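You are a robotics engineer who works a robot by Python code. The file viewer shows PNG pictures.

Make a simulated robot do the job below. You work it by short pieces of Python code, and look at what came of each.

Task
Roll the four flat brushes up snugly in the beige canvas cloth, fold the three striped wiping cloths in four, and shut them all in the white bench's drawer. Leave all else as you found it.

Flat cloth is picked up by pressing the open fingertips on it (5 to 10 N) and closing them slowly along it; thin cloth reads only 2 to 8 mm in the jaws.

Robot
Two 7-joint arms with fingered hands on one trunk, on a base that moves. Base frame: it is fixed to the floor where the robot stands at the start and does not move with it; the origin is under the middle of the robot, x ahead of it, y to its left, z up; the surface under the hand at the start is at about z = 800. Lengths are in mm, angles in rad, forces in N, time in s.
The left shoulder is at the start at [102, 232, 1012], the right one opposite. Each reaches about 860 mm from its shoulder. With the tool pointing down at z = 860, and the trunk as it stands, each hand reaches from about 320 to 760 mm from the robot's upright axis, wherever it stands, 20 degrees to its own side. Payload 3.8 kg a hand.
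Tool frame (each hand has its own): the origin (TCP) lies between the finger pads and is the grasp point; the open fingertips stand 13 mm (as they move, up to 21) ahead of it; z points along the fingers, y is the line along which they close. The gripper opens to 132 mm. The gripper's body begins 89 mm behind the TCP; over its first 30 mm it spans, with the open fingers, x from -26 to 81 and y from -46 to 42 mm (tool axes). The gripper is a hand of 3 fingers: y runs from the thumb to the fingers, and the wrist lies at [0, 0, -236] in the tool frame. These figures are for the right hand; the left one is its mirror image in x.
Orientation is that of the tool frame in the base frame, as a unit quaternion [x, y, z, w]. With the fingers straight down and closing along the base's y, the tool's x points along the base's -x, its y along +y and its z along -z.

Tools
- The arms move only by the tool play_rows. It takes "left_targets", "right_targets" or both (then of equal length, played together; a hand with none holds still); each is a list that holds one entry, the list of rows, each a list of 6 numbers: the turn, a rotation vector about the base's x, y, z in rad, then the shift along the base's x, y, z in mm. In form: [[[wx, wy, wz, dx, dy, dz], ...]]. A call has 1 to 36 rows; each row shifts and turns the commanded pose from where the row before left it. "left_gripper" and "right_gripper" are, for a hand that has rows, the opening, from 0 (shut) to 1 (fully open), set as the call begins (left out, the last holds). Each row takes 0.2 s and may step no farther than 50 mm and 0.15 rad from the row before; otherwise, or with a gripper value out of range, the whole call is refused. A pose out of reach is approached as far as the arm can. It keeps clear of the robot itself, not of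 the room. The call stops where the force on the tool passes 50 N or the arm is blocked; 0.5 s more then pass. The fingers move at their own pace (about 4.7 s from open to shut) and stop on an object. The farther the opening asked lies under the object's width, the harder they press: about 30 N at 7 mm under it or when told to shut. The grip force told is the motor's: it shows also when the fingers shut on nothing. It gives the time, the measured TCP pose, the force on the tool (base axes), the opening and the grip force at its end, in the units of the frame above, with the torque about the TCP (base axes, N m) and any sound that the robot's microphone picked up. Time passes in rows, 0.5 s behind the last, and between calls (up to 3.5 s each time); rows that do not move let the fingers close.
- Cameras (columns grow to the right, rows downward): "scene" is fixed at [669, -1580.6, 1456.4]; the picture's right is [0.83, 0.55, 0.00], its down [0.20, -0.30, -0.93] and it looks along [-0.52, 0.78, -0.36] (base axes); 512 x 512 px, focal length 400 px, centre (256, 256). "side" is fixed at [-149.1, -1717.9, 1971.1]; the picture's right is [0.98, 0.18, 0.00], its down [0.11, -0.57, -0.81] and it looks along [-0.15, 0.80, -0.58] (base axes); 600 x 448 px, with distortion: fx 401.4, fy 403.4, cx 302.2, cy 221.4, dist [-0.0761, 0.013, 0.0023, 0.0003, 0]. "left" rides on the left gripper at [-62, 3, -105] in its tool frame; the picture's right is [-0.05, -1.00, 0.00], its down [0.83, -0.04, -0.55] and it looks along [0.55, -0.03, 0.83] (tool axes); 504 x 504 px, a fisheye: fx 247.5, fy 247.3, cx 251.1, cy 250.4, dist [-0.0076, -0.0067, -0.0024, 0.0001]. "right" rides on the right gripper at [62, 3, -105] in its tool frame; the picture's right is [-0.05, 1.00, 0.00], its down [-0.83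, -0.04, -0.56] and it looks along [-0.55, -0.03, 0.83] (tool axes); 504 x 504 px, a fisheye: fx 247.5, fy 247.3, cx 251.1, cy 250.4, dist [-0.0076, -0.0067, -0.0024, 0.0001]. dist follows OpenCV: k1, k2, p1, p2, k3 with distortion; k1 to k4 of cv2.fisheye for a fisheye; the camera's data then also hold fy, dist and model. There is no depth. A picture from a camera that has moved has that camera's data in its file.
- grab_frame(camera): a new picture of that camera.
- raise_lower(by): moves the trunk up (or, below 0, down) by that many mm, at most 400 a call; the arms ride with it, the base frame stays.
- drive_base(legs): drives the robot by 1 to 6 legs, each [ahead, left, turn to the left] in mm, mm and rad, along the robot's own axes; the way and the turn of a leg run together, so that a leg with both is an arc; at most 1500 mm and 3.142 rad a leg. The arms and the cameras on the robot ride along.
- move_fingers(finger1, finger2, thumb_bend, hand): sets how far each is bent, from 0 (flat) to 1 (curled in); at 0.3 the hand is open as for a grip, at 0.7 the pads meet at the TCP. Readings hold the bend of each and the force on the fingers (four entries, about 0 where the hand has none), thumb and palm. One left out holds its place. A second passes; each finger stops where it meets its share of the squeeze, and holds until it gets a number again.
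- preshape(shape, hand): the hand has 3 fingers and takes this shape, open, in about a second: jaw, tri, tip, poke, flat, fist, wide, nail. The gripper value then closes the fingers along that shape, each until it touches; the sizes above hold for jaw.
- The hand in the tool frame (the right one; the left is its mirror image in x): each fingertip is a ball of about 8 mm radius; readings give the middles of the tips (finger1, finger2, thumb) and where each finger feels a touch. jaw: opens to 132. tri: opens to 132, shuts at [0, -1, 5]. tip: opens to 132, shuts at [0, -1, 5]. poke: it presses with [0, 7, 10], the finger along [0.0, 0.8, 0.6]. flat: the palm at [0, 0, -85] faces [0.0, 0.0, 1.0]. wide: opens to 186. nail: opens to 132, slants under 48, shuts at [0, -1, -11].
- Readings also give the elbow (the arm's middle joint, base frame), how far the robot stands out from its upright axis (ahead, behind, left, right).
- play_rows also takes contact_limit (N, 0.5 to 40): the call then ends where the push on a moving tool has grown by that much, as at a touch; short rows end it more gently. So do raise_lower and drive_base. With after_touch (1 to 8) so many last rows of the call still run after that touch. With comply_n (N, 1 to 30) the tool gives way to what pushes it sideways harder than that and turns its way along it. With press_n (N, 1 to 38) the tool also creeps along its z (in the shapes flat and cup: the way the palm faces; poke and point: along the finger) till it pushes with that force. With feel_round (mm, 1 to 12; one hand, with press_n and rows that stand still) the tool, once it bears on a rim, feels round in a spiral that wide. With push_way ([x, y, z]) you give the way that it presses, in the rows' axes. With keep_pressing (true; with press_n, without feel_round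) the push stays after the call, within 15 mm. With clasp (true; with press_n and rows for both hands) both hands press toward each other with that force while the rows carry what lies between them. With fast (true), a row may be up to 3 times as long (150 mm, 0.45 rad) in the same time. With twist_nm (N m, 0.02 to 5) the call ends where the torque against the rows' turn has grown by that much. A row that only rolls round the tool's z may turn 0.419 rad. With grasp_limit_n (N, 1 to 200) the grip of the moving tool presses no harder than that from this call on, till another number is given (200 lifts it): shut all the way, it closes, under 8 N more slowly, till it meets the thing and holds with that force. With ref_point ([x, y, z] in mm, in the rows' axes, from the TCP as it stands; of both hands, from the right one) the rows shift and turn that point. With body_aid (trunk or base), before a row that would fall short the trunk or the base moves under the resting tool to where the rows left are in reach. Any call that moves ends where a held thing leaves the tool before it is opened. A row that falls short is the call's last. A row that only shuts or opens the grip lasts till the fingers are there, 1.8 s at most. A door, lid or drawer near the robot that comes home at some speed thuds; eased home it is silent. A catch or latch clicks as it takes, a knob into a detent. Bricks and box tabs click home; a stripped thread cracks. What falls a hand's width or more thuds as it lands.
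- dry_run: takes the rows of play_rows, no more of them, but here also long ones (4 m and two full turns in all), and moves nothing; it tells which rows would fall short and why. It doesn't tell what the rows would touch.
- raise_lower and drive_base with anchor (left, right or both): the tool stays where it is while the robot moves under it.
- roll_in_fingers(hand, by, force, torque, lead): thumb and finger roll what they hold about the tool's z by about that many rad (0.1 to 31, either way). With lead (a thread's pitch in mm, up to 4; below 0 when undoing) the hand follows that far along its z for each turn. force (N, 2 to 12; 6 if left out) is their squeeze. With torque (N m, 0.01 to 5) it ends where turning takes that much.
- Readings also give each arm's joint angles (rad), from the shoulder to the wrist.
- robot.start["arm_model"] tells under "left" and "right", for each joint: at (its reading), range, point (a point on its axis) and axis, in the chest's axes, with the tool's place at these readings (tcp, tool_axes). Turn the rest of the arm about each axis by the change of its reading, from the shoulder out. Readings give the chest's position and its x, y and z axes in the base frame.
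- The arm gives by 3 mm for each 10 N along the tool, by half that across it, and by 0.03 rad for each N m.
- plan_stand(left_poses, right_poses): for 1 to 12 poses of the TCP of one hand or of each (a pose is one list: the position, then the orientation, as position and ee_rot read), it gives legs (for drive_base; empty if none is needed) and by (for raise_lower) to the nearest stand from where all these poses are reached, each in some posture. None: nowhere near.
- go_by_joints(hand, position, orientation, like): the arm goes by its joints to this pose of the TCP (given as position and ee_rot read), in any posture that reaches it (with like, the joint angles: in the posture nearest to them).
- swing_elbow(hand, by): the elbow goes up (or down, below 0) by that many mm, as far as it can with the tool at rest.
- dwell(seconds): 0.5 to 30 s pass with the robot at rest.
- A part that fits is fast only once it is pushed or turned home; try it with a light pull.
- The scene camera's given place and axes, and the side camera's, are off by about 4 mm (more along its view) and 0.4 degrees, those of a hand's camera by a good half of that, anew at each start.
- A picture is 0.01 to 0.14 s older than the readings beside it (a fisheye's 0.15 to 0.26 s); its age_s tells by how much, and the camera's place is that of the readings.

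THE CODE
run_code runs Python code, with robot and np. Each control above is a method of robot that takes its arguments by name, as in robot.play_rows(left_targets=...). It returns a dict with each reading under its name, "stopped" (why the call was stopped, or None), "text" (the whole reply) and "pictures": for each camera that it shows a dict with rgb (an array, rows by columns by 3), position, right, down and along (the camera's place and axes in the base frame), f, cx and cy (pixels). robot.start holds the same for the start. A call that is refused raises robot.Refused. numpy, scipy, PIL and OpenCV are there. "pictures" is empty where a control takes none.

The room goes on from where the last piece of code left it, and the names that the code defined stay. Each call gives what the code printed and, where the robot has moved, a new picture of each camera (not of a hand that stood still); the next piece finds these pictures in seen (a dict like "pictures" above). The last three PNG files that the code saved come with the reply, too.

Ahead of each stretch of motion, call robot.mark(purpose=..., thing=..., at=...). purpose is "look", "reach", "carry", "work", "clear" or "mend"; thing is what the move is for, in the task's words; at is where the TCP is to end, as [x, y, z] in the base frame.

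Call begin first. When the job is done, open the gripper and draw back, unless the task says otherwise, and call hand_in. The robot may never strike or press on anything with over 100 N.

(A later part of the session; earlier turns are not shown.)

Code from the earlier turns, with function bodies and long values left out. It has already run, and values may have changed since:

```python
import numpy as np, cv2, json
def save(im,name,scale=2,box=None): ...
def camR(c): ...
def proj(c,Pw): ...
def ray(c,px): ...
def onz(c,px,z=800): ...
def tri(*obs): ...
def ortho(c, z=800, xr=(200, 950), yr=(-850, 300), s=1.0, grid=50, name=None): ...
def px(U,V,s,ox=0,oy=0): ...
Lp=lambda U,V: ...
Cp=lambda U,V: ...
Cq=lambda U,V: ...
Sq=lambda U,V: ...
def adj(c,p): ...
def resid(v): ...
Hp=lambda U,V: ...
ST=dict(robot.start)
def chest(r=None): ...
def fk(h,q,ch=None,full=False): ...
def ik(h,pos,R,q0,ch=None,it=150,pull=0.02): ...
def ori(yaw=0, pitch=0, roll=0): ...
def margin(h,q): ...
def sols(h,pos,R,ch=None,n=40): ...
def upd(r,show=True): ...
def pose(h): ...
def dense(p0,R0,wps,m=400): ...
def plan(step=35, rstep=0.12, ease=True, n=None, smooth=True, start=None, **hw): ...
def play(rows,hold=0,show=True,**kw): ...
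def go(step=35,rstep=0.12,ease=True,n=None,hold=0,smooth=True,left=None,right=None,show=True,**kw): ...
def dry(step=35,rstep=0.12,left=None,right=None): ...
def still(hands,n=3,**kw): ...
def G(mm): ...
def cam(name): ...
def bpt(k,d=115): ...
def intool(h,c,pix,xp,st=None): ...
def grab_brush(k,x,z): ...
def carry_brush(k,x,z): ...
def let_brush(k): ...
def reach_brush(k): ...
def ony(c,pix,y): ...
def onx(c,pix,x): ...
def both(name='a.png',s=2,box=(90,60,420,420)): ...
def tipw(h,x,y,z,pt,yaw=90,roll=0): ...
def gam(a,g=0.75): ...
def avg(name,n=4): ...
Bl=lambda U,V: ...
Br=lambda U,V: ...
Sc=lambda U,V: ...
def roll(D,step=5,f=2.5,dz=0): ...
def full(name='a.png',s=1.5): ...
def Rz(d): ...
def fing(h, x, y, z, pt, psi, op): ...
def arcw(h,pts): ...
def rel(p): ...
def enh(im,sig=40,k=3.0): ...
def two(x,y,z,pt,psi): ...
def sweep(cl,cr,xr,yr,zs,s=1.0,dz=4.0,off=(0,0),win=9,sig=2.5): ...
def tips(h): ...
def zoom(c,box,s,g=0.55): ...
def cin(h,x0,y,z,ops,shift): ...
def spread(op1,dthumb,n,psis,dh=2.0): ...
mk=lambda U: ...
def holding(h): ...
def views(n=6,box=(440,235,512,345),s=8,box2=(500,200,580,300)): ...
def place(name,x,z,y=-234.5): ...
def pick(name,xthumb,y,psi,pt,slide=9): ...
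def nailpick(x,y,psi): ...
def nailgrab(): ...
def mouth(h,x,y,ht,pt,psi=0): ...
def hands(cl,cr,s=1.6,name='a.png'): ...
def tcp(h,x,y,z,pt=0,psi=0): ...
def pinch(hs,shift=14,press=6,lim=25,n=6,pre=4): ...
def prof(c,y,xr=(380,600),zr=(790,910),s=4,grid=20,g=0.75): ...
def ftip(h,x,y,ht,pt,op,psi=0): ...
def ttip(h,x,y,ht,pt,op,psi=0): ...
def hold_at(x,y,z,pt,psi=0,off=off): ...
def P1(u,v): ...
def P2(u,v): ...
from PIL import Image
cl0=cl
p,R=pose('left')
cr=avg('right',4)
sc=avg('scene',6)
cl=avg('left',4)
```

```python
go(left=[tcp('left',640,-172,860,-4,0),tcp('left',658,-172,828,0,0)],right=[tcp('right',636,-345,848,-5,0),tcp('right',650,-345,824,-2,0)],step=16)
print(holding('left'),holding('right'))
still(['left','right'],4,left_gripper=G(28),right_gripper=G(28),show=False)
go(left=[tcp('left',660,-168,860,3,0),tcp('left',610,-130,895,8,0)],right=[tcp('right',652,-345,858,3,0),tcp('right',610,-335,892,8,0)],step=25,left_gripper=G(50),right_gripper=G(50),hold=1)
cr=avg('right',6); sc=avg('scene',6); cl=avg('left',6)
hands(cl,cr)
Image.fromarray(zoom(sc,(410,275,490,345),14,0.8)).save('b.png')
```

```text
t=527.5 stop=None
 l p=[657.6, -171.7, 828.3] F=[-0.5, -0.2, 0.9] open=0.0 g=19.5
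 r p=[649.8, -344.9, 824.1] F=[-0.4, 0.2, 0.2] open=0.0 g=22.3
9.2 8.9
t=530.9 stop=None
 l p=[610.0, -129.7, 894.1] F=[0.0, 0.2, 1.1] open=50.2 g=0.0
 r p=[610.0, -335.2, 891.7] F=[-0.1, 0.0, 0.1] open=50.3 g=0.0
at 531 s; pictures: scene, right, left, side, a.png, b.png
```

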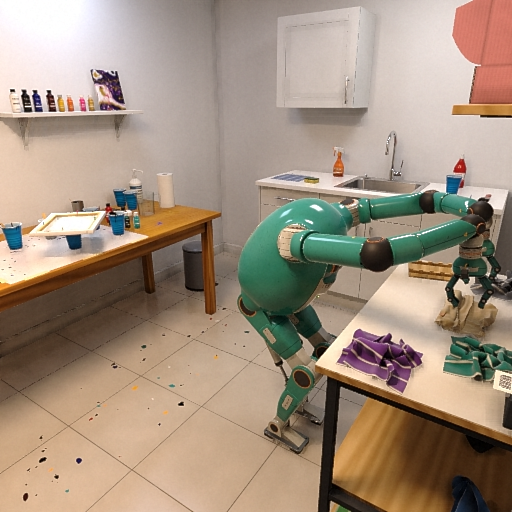

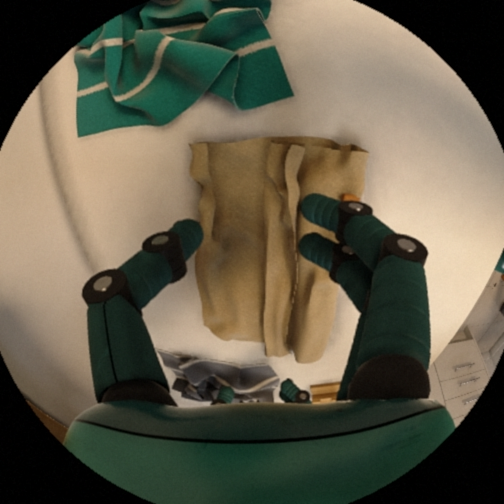

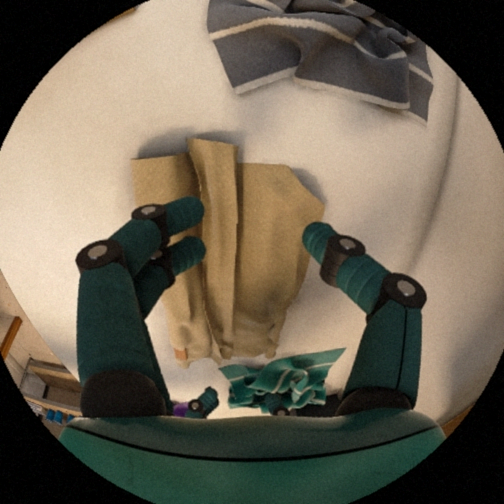

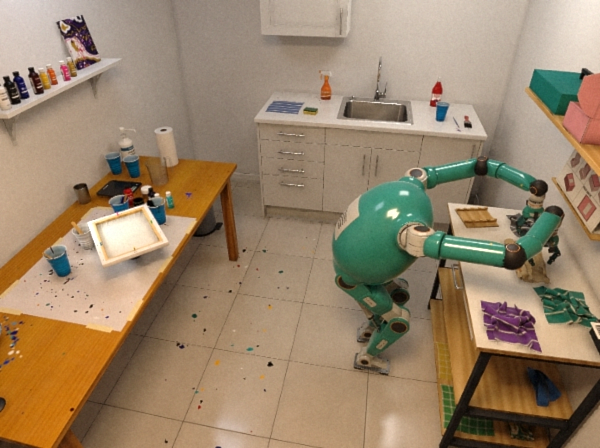

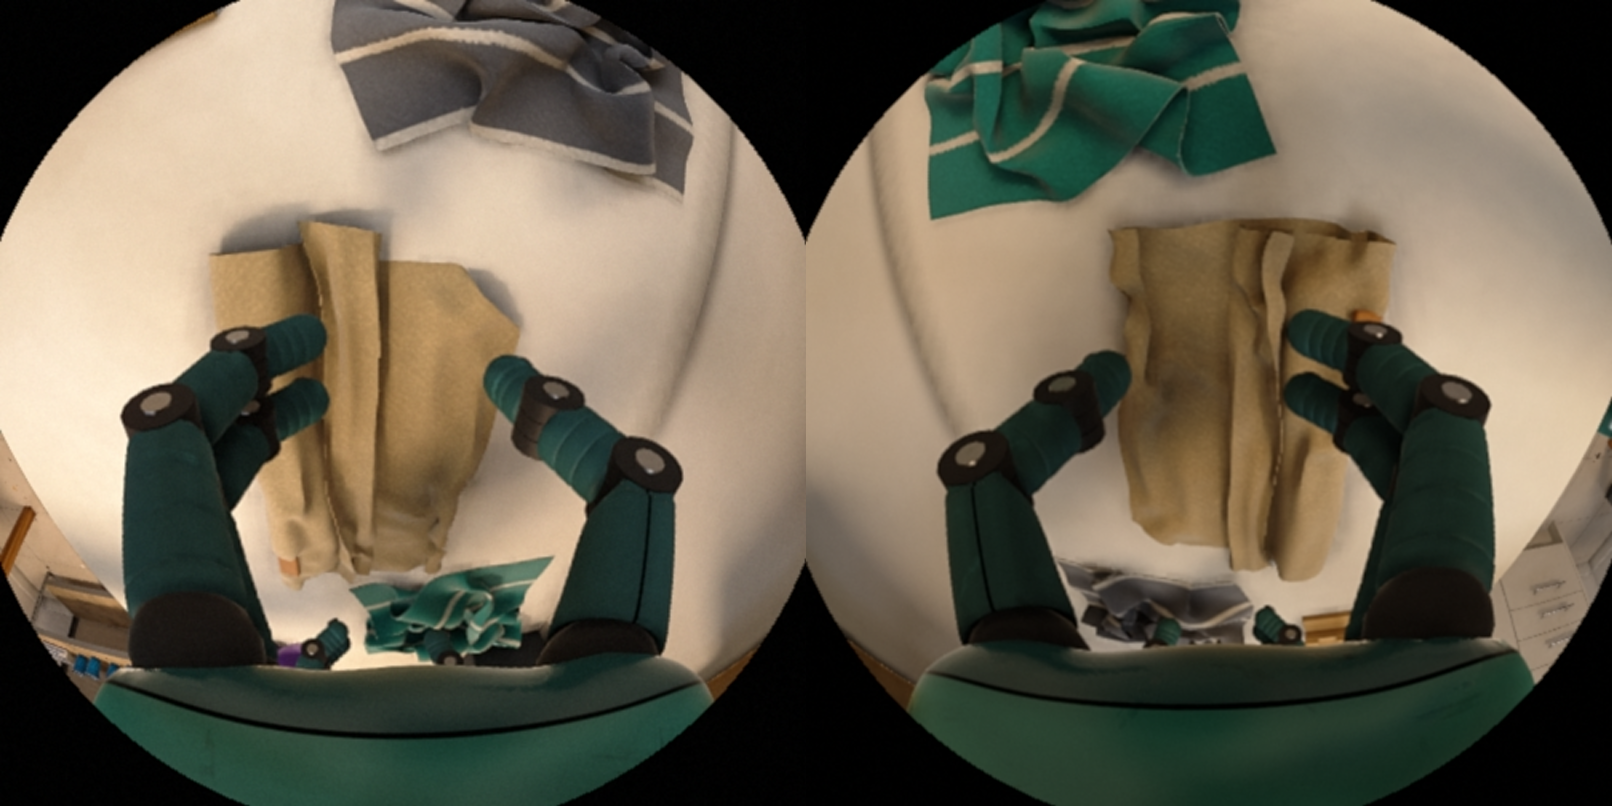

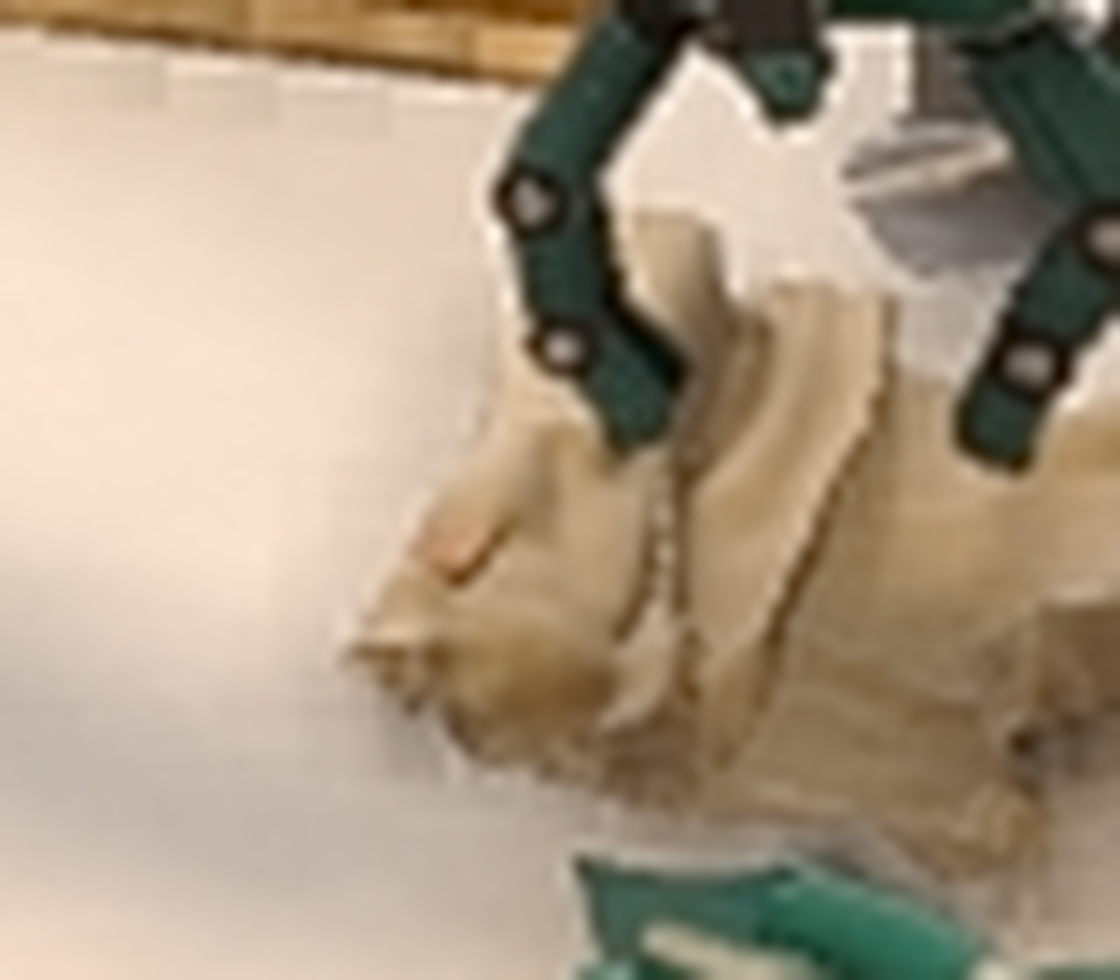

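```python
cl=avg('left',10); cr=avg('right',10); sc=avg('scene',10)
o2=ortho(cl,z=818,xr=(490,700),yr=(-400,-60),s=4.5,grid=20,name='a.png')
o1=ortho(cr,z=814,xr=(490,700),yr=(-400,-60),s=4.5,grid=20,name='b.png')
print(cl['position'],cr['position'])
Image.fromarray(np.hstack([zoom(cl,(120,125,280,245),6,0.9),zoom(cr,(230,120,390,240),6,0.75)])).save('c.png')
```

```text
[592.  -67.2 998. ] [ 592.1 -397.6  994. ]
at 531 s; pictures: a.png, b.png, c.png
```

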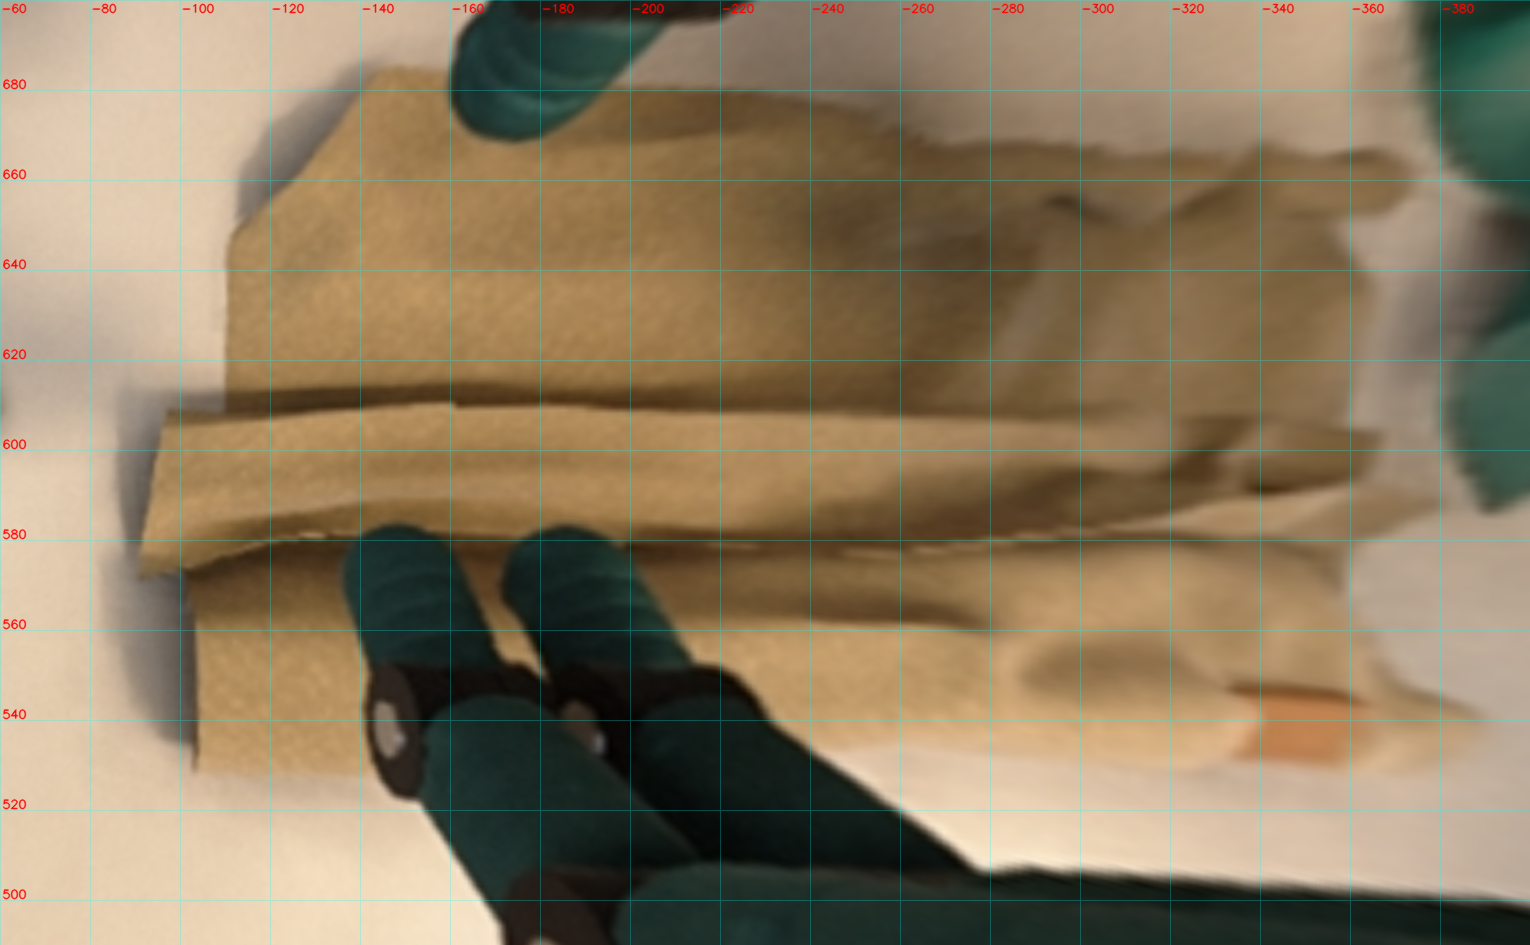

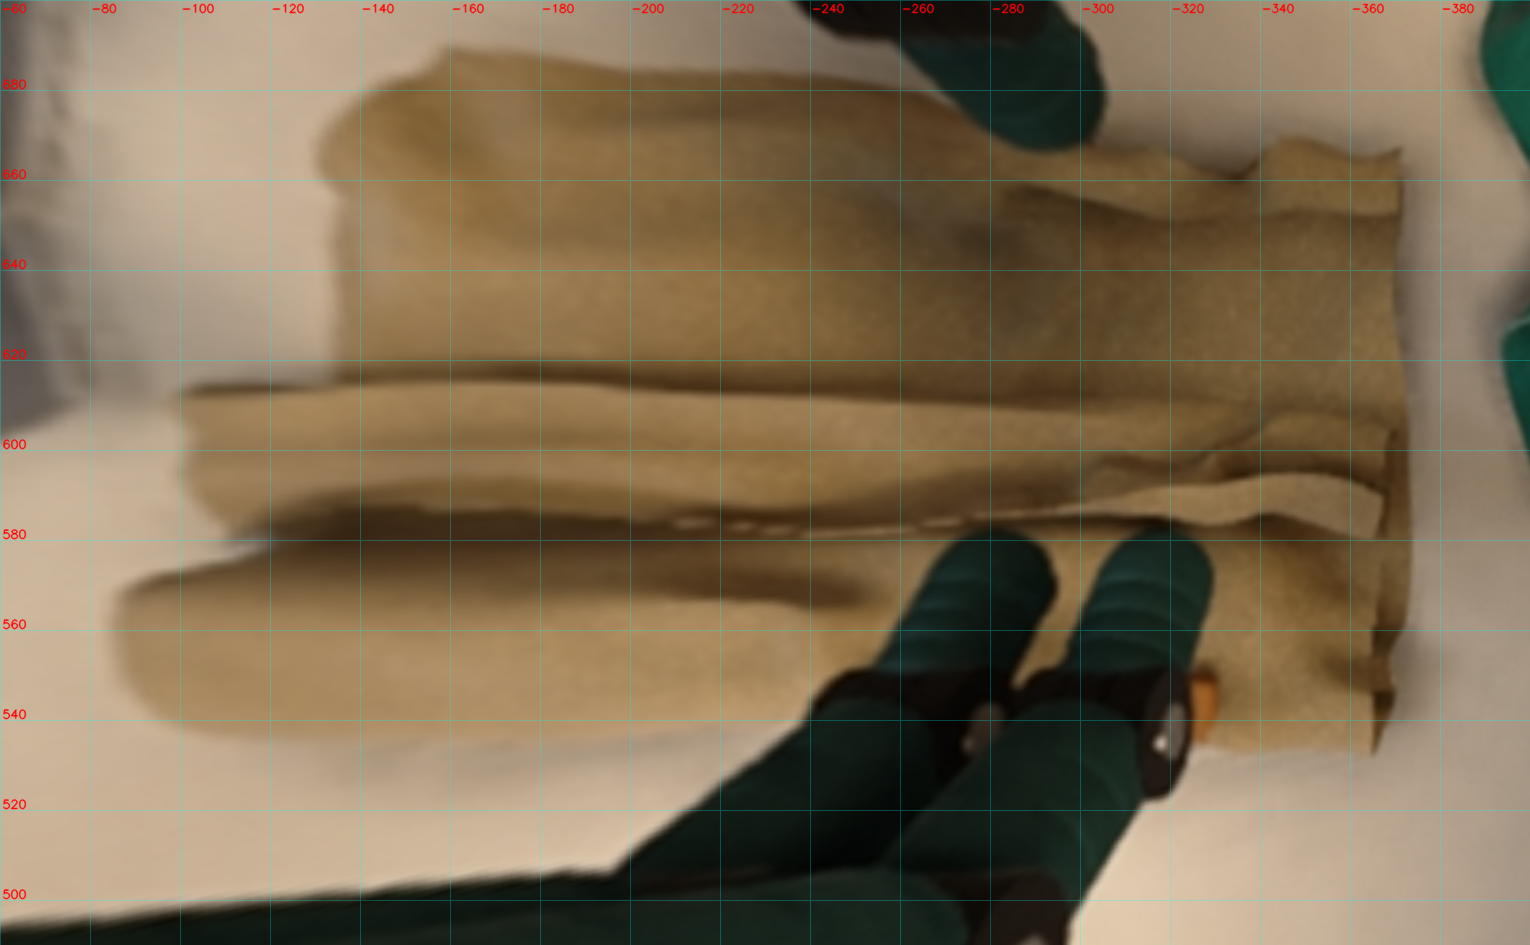

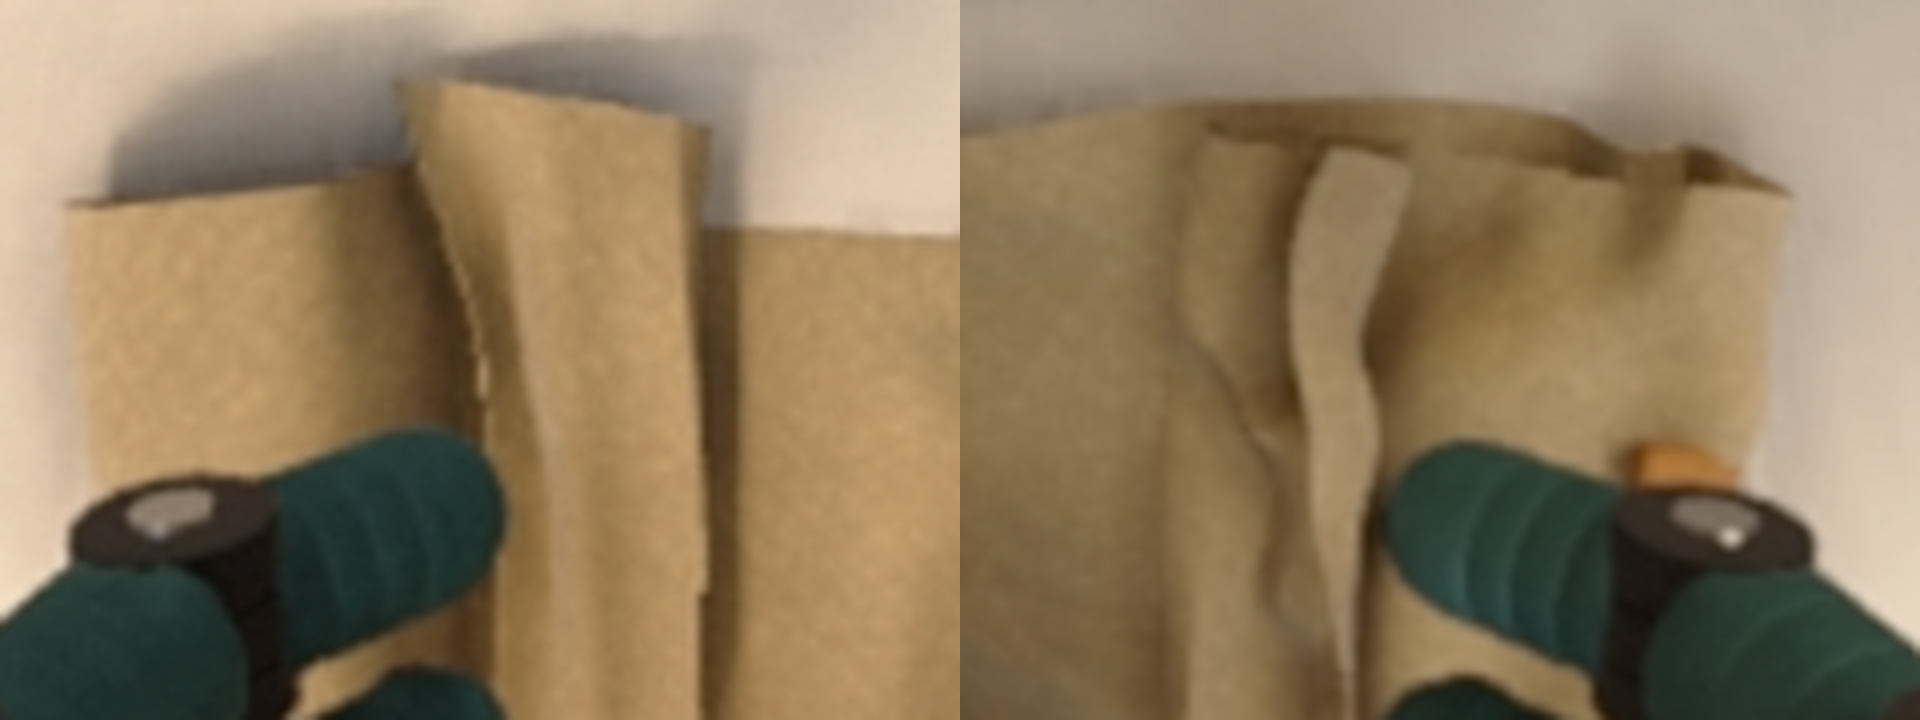

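```python
robot.mark(purpose='mend',thing='beige canvas cloth',at=[587,-138,826])
go(left=[ttip('left',603,-138,38,-8,14)],right=[ttip('right',604,-335,38,-8,14)],step=20,left_gripper=G(14),right_gripper=G(14),hold=2)
cl=avg('left',8); cr=avg('right',8)
print(tips('left').round(1).tolist(),tips('right').round(1).tolist(),cl['position'],cr['position'])
o2=ortho(cl,z=825,xr=(520,650),yr=(-200,-70),s=6,grid=10,name='a.png')
o1=ortho(cr,z=821,xr=(520,650),yr=(-390,-260),s=6,grid=10,name='b.png')
```

```text
t=532.7 stop=None
 l p=[584.7, -138.6, 851.4] F=[-0.3, 0.1, 0.9] open=12.4 g=0.0
 r p=[589.1, -334.7, 847.3] F=[-0.1, 0.1, 0.1] open=12.4 g=0.0
[[568.9, -126.9, 848.3], [568.4, -150.2, 847.1], [598.0, -138.2, 845.0]] [[574.9, -346.5, 844.9], [576.0, -323.4, 844.8], [603.0, -335.0, 841.4]] [596.4 -75.9 955.9] [ 599.9 -396.9  951.1]
at 533 s; pictures: scene, right, left, side, a.png, b.png
```

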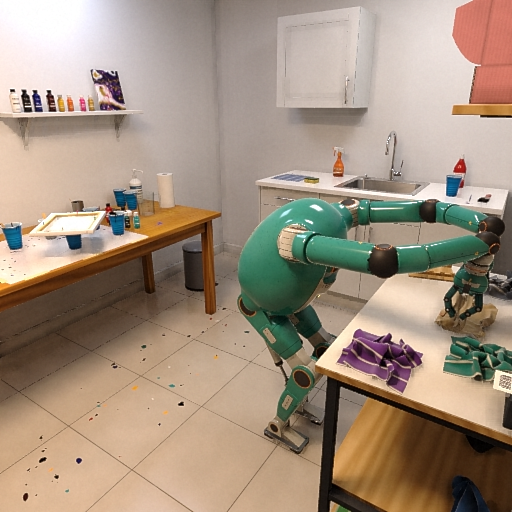

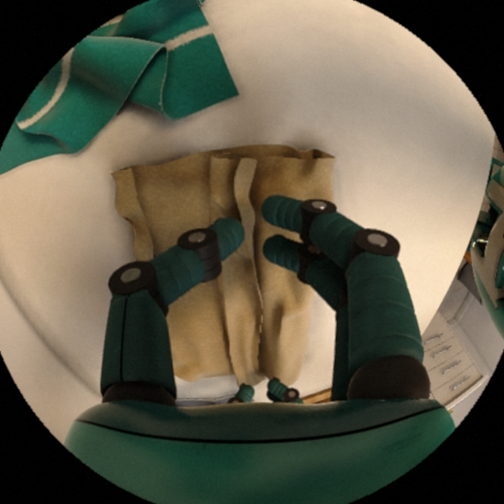

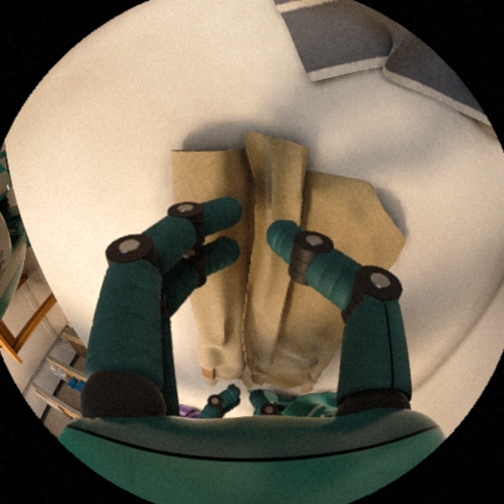

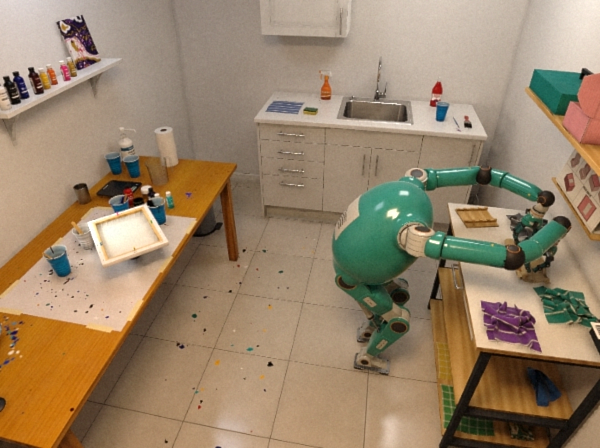

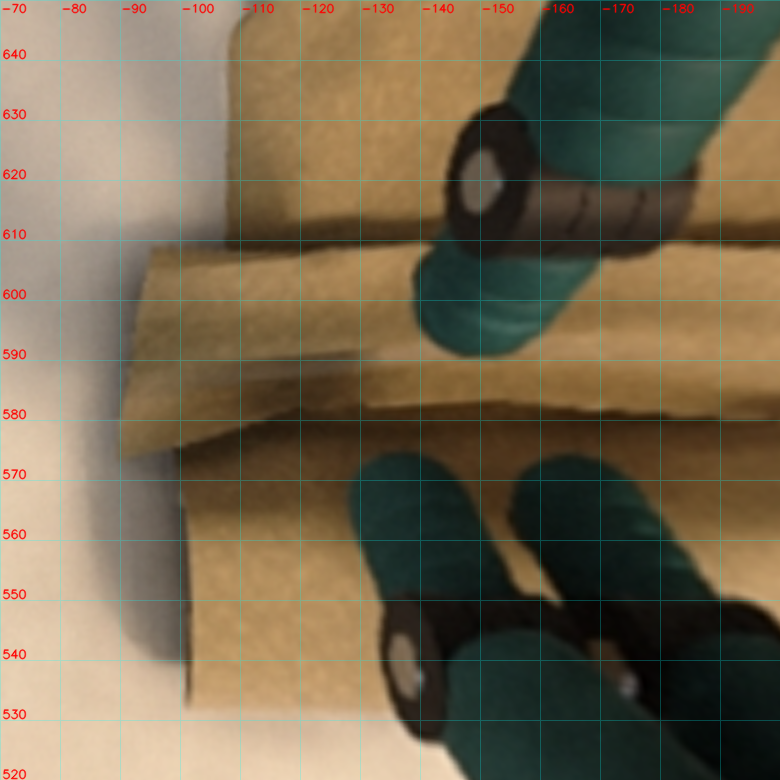

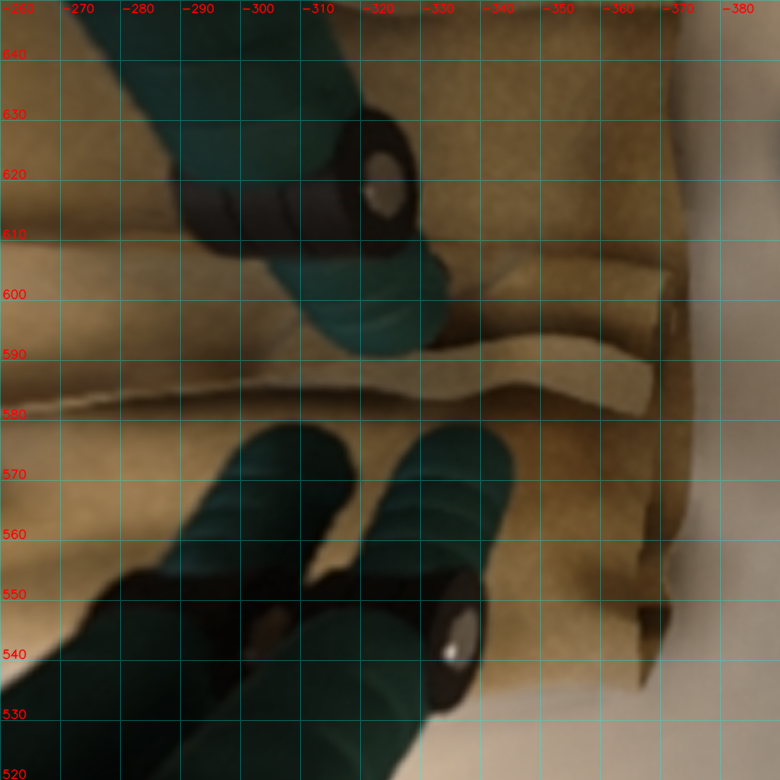

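```python
go(left=[ttip('left',604,-136,13,-3,14)],right=[ttip('right',604,-338,13,-3,14)],step=10,show=False)
print(tips('left').round(1).tolist(),tips('right').round(1).tolist(),ST['left_force'],ST['right_force'])
go(left=[ttip('left',603,-136,13.5,-3,0)],right=[ttip('right',603,-338,13.5,-3,0)],n=4,ease=False,hold=2,left_gripper=0,right_gripper=0,grasp_limit_n=20)
print(holding('left'),holding('right'))
pl,Rl=pose('left'); pr,Rr=pose('right')
go(left=[(pl+[5,0,28],Rl)],right=[(pr+[5,0,28],Rr)],step=12)
print(holding('left'),holding('right'))
cr=avg('right',6); sc=avg('scene',6); cl=avg('left',6)
hands(cl,cr)
Image.fromarray(zoom(sc,(420,275,500,345),14,0.8)).save('b.png')
```

```text
[[570.3, -123.6, 821.7], [572.8, -147.7, 822.9], [601.7, -135.5, 821.4]] [[574.6, -348.8, 822.0], [576.2, -325.3, 822.0], [604.9, -336.8, 820.4]] [0.5, -0.3, 3.2] [-0.4, 0.6, 8.8]
t=536.1 stop=None
 l p=[591.5, -136.4, 824.2] F=[-0.6, -0.6, 3.3] open=0.0 g=19.8
 r p=[593.9, -337.9, 817.3] F=[-0.7, 0.8, 3.5] open=0.0 g=20.1
-0.1 4.9
t=537.4 stop=None
 l p=[597.4, -136.8, 851.6] F=[-0.4, -0.3, 0.9] open=0.0 g=20.0
 r p=[599.4, -339.2, 844.2] F=[-0.3, 0.8, -0.1] open=0.0 g=19.8
-2.2 4.7
at 537 s; pictures: scene, right, left, side, a.png, b.png
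```

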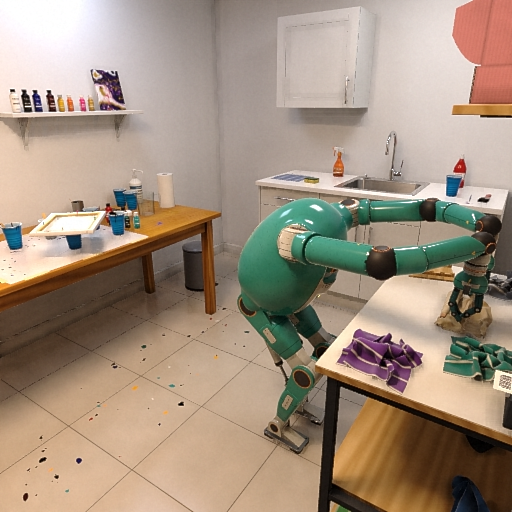

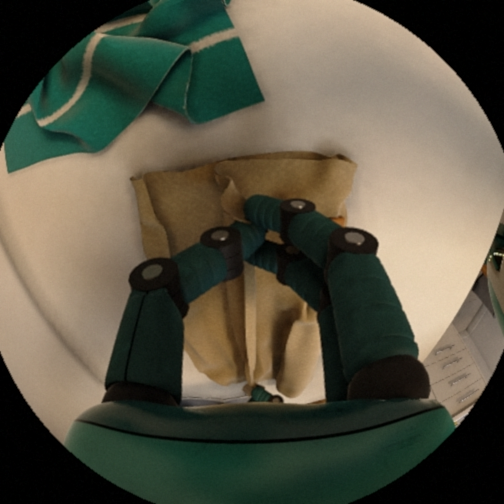

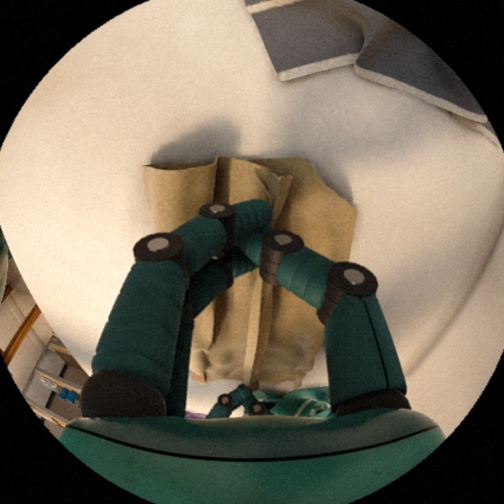

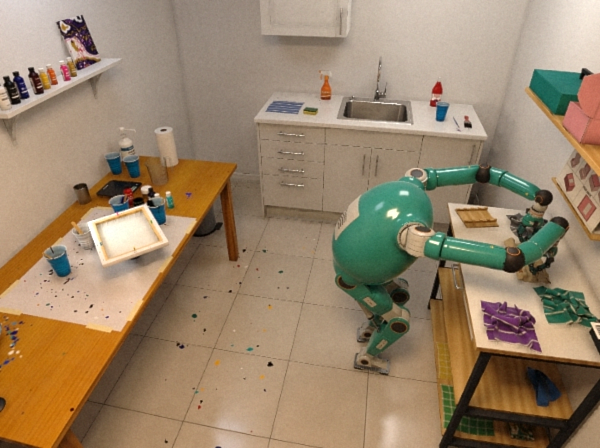

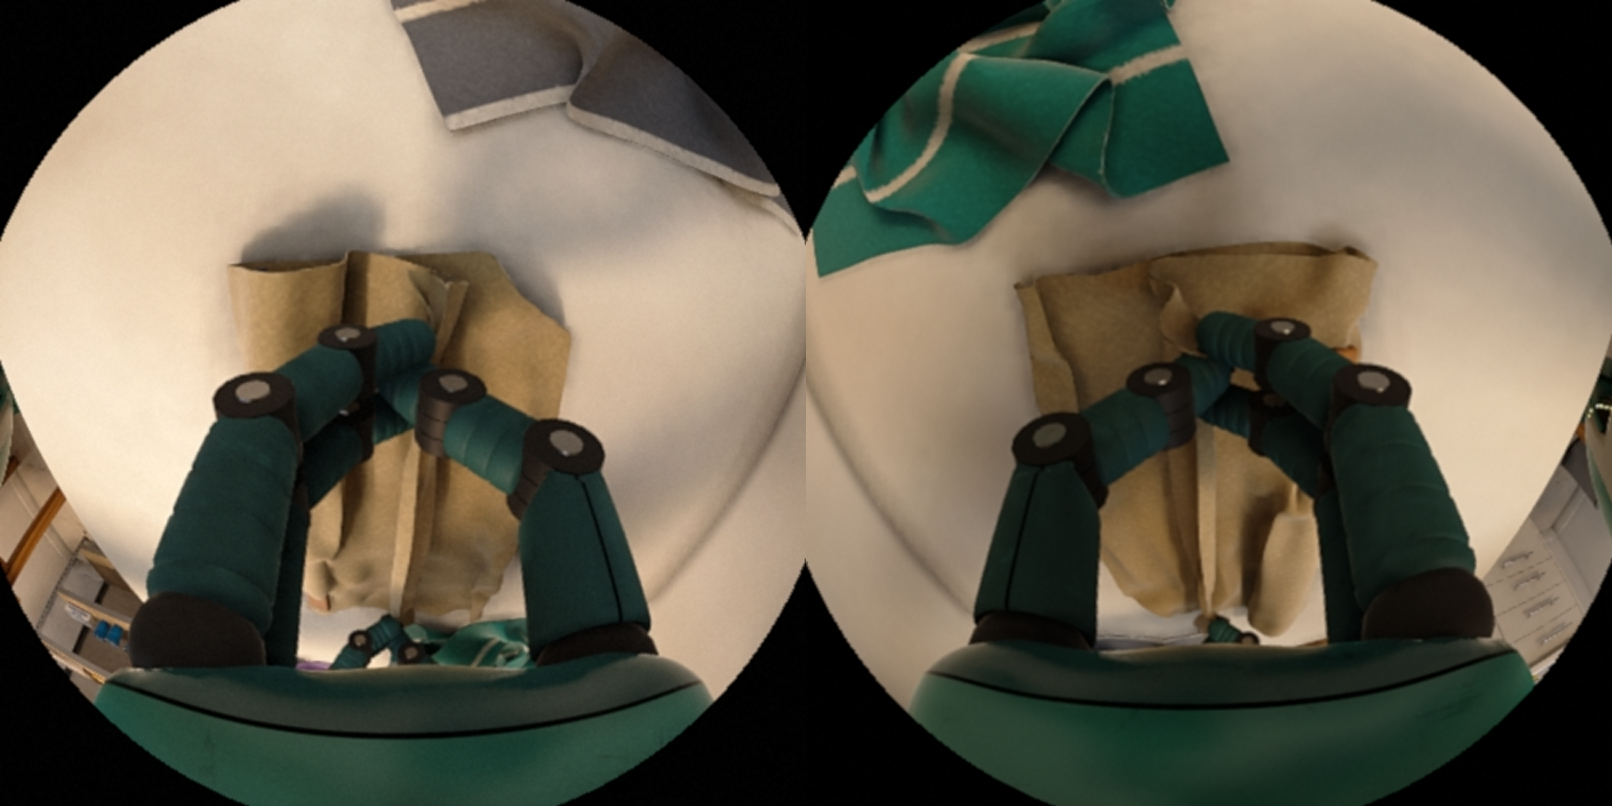

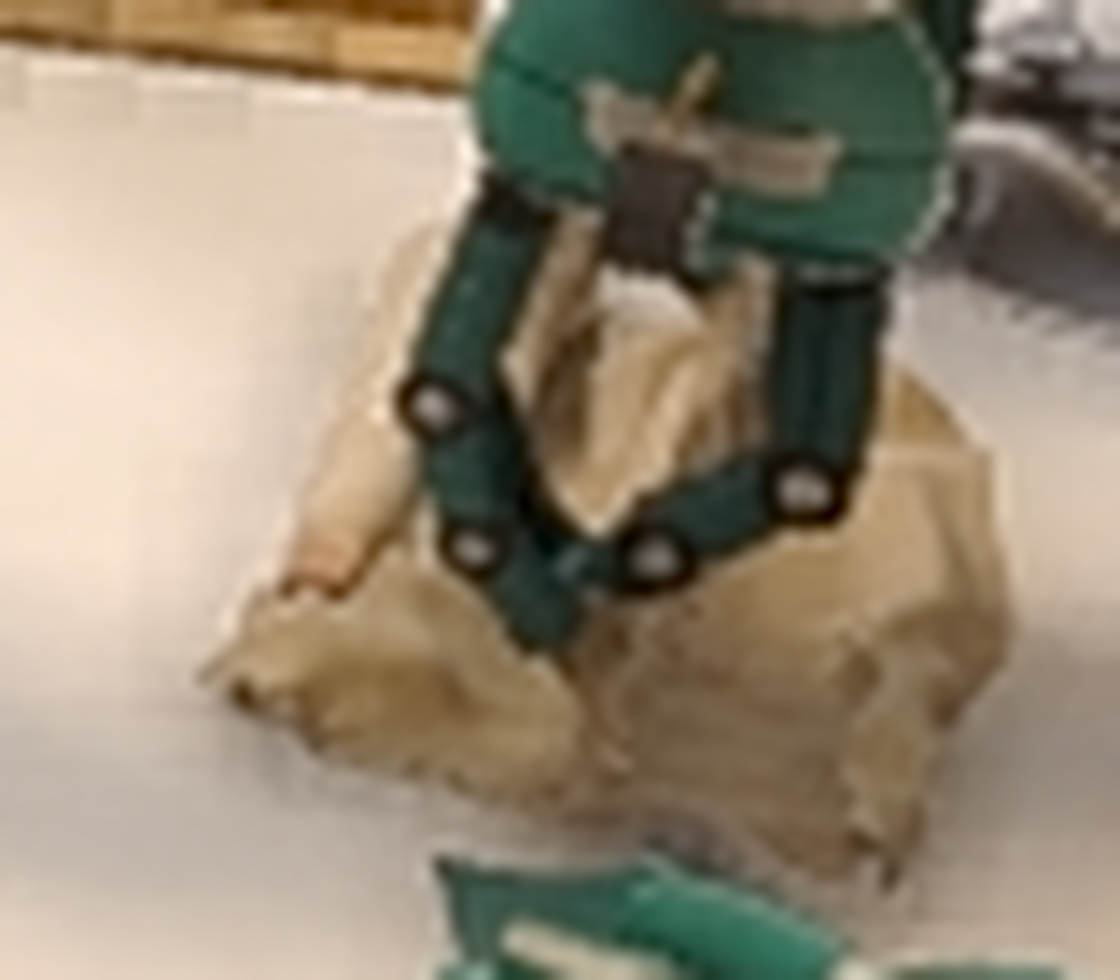

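```python
go(left=[tcp('left',597,-128,868,0,0)],right=[tcp('right',599,-345,864,0,0)],step=15,left_gripper=G(30),right_gripper=G(30),hold=4)
cl=avg('left',8); cr=avg('right',8); sc=avg('scene',8)
print(cl['position'],cr['position'])
o2=ortho(cl,z=822,xr=(510,700),yr=(-400,-60),s=4.5,grid=20,name='a.png')
o1=ortho(cr,z=818,xr=(510,700),yr=(-400,-60),s=4.5,grid=20,name='b.png')
Image.fromarray(np.hstack([zoom(cl,(160,130,320,280),6,0.9),zoom(cr,(170,130,330,280),6,0.75)])).save('c.png')
```

```text
t=538.9 stop=None
 l p=[596.7, -127.7, 867.9] F=[-0.5, -0.1, 0.7] open=31.3 g=0.0
 r p=[598.8, -344.5, 863.7] F=[-0.2, 0.0, 0.1] open=31.3 g=0.1
[593.3 -64.8 972.9] [ 596.  -406.9  967.5]
at 539 s; pictures: scene, right, left, side, a.png, b.png, c.png
```

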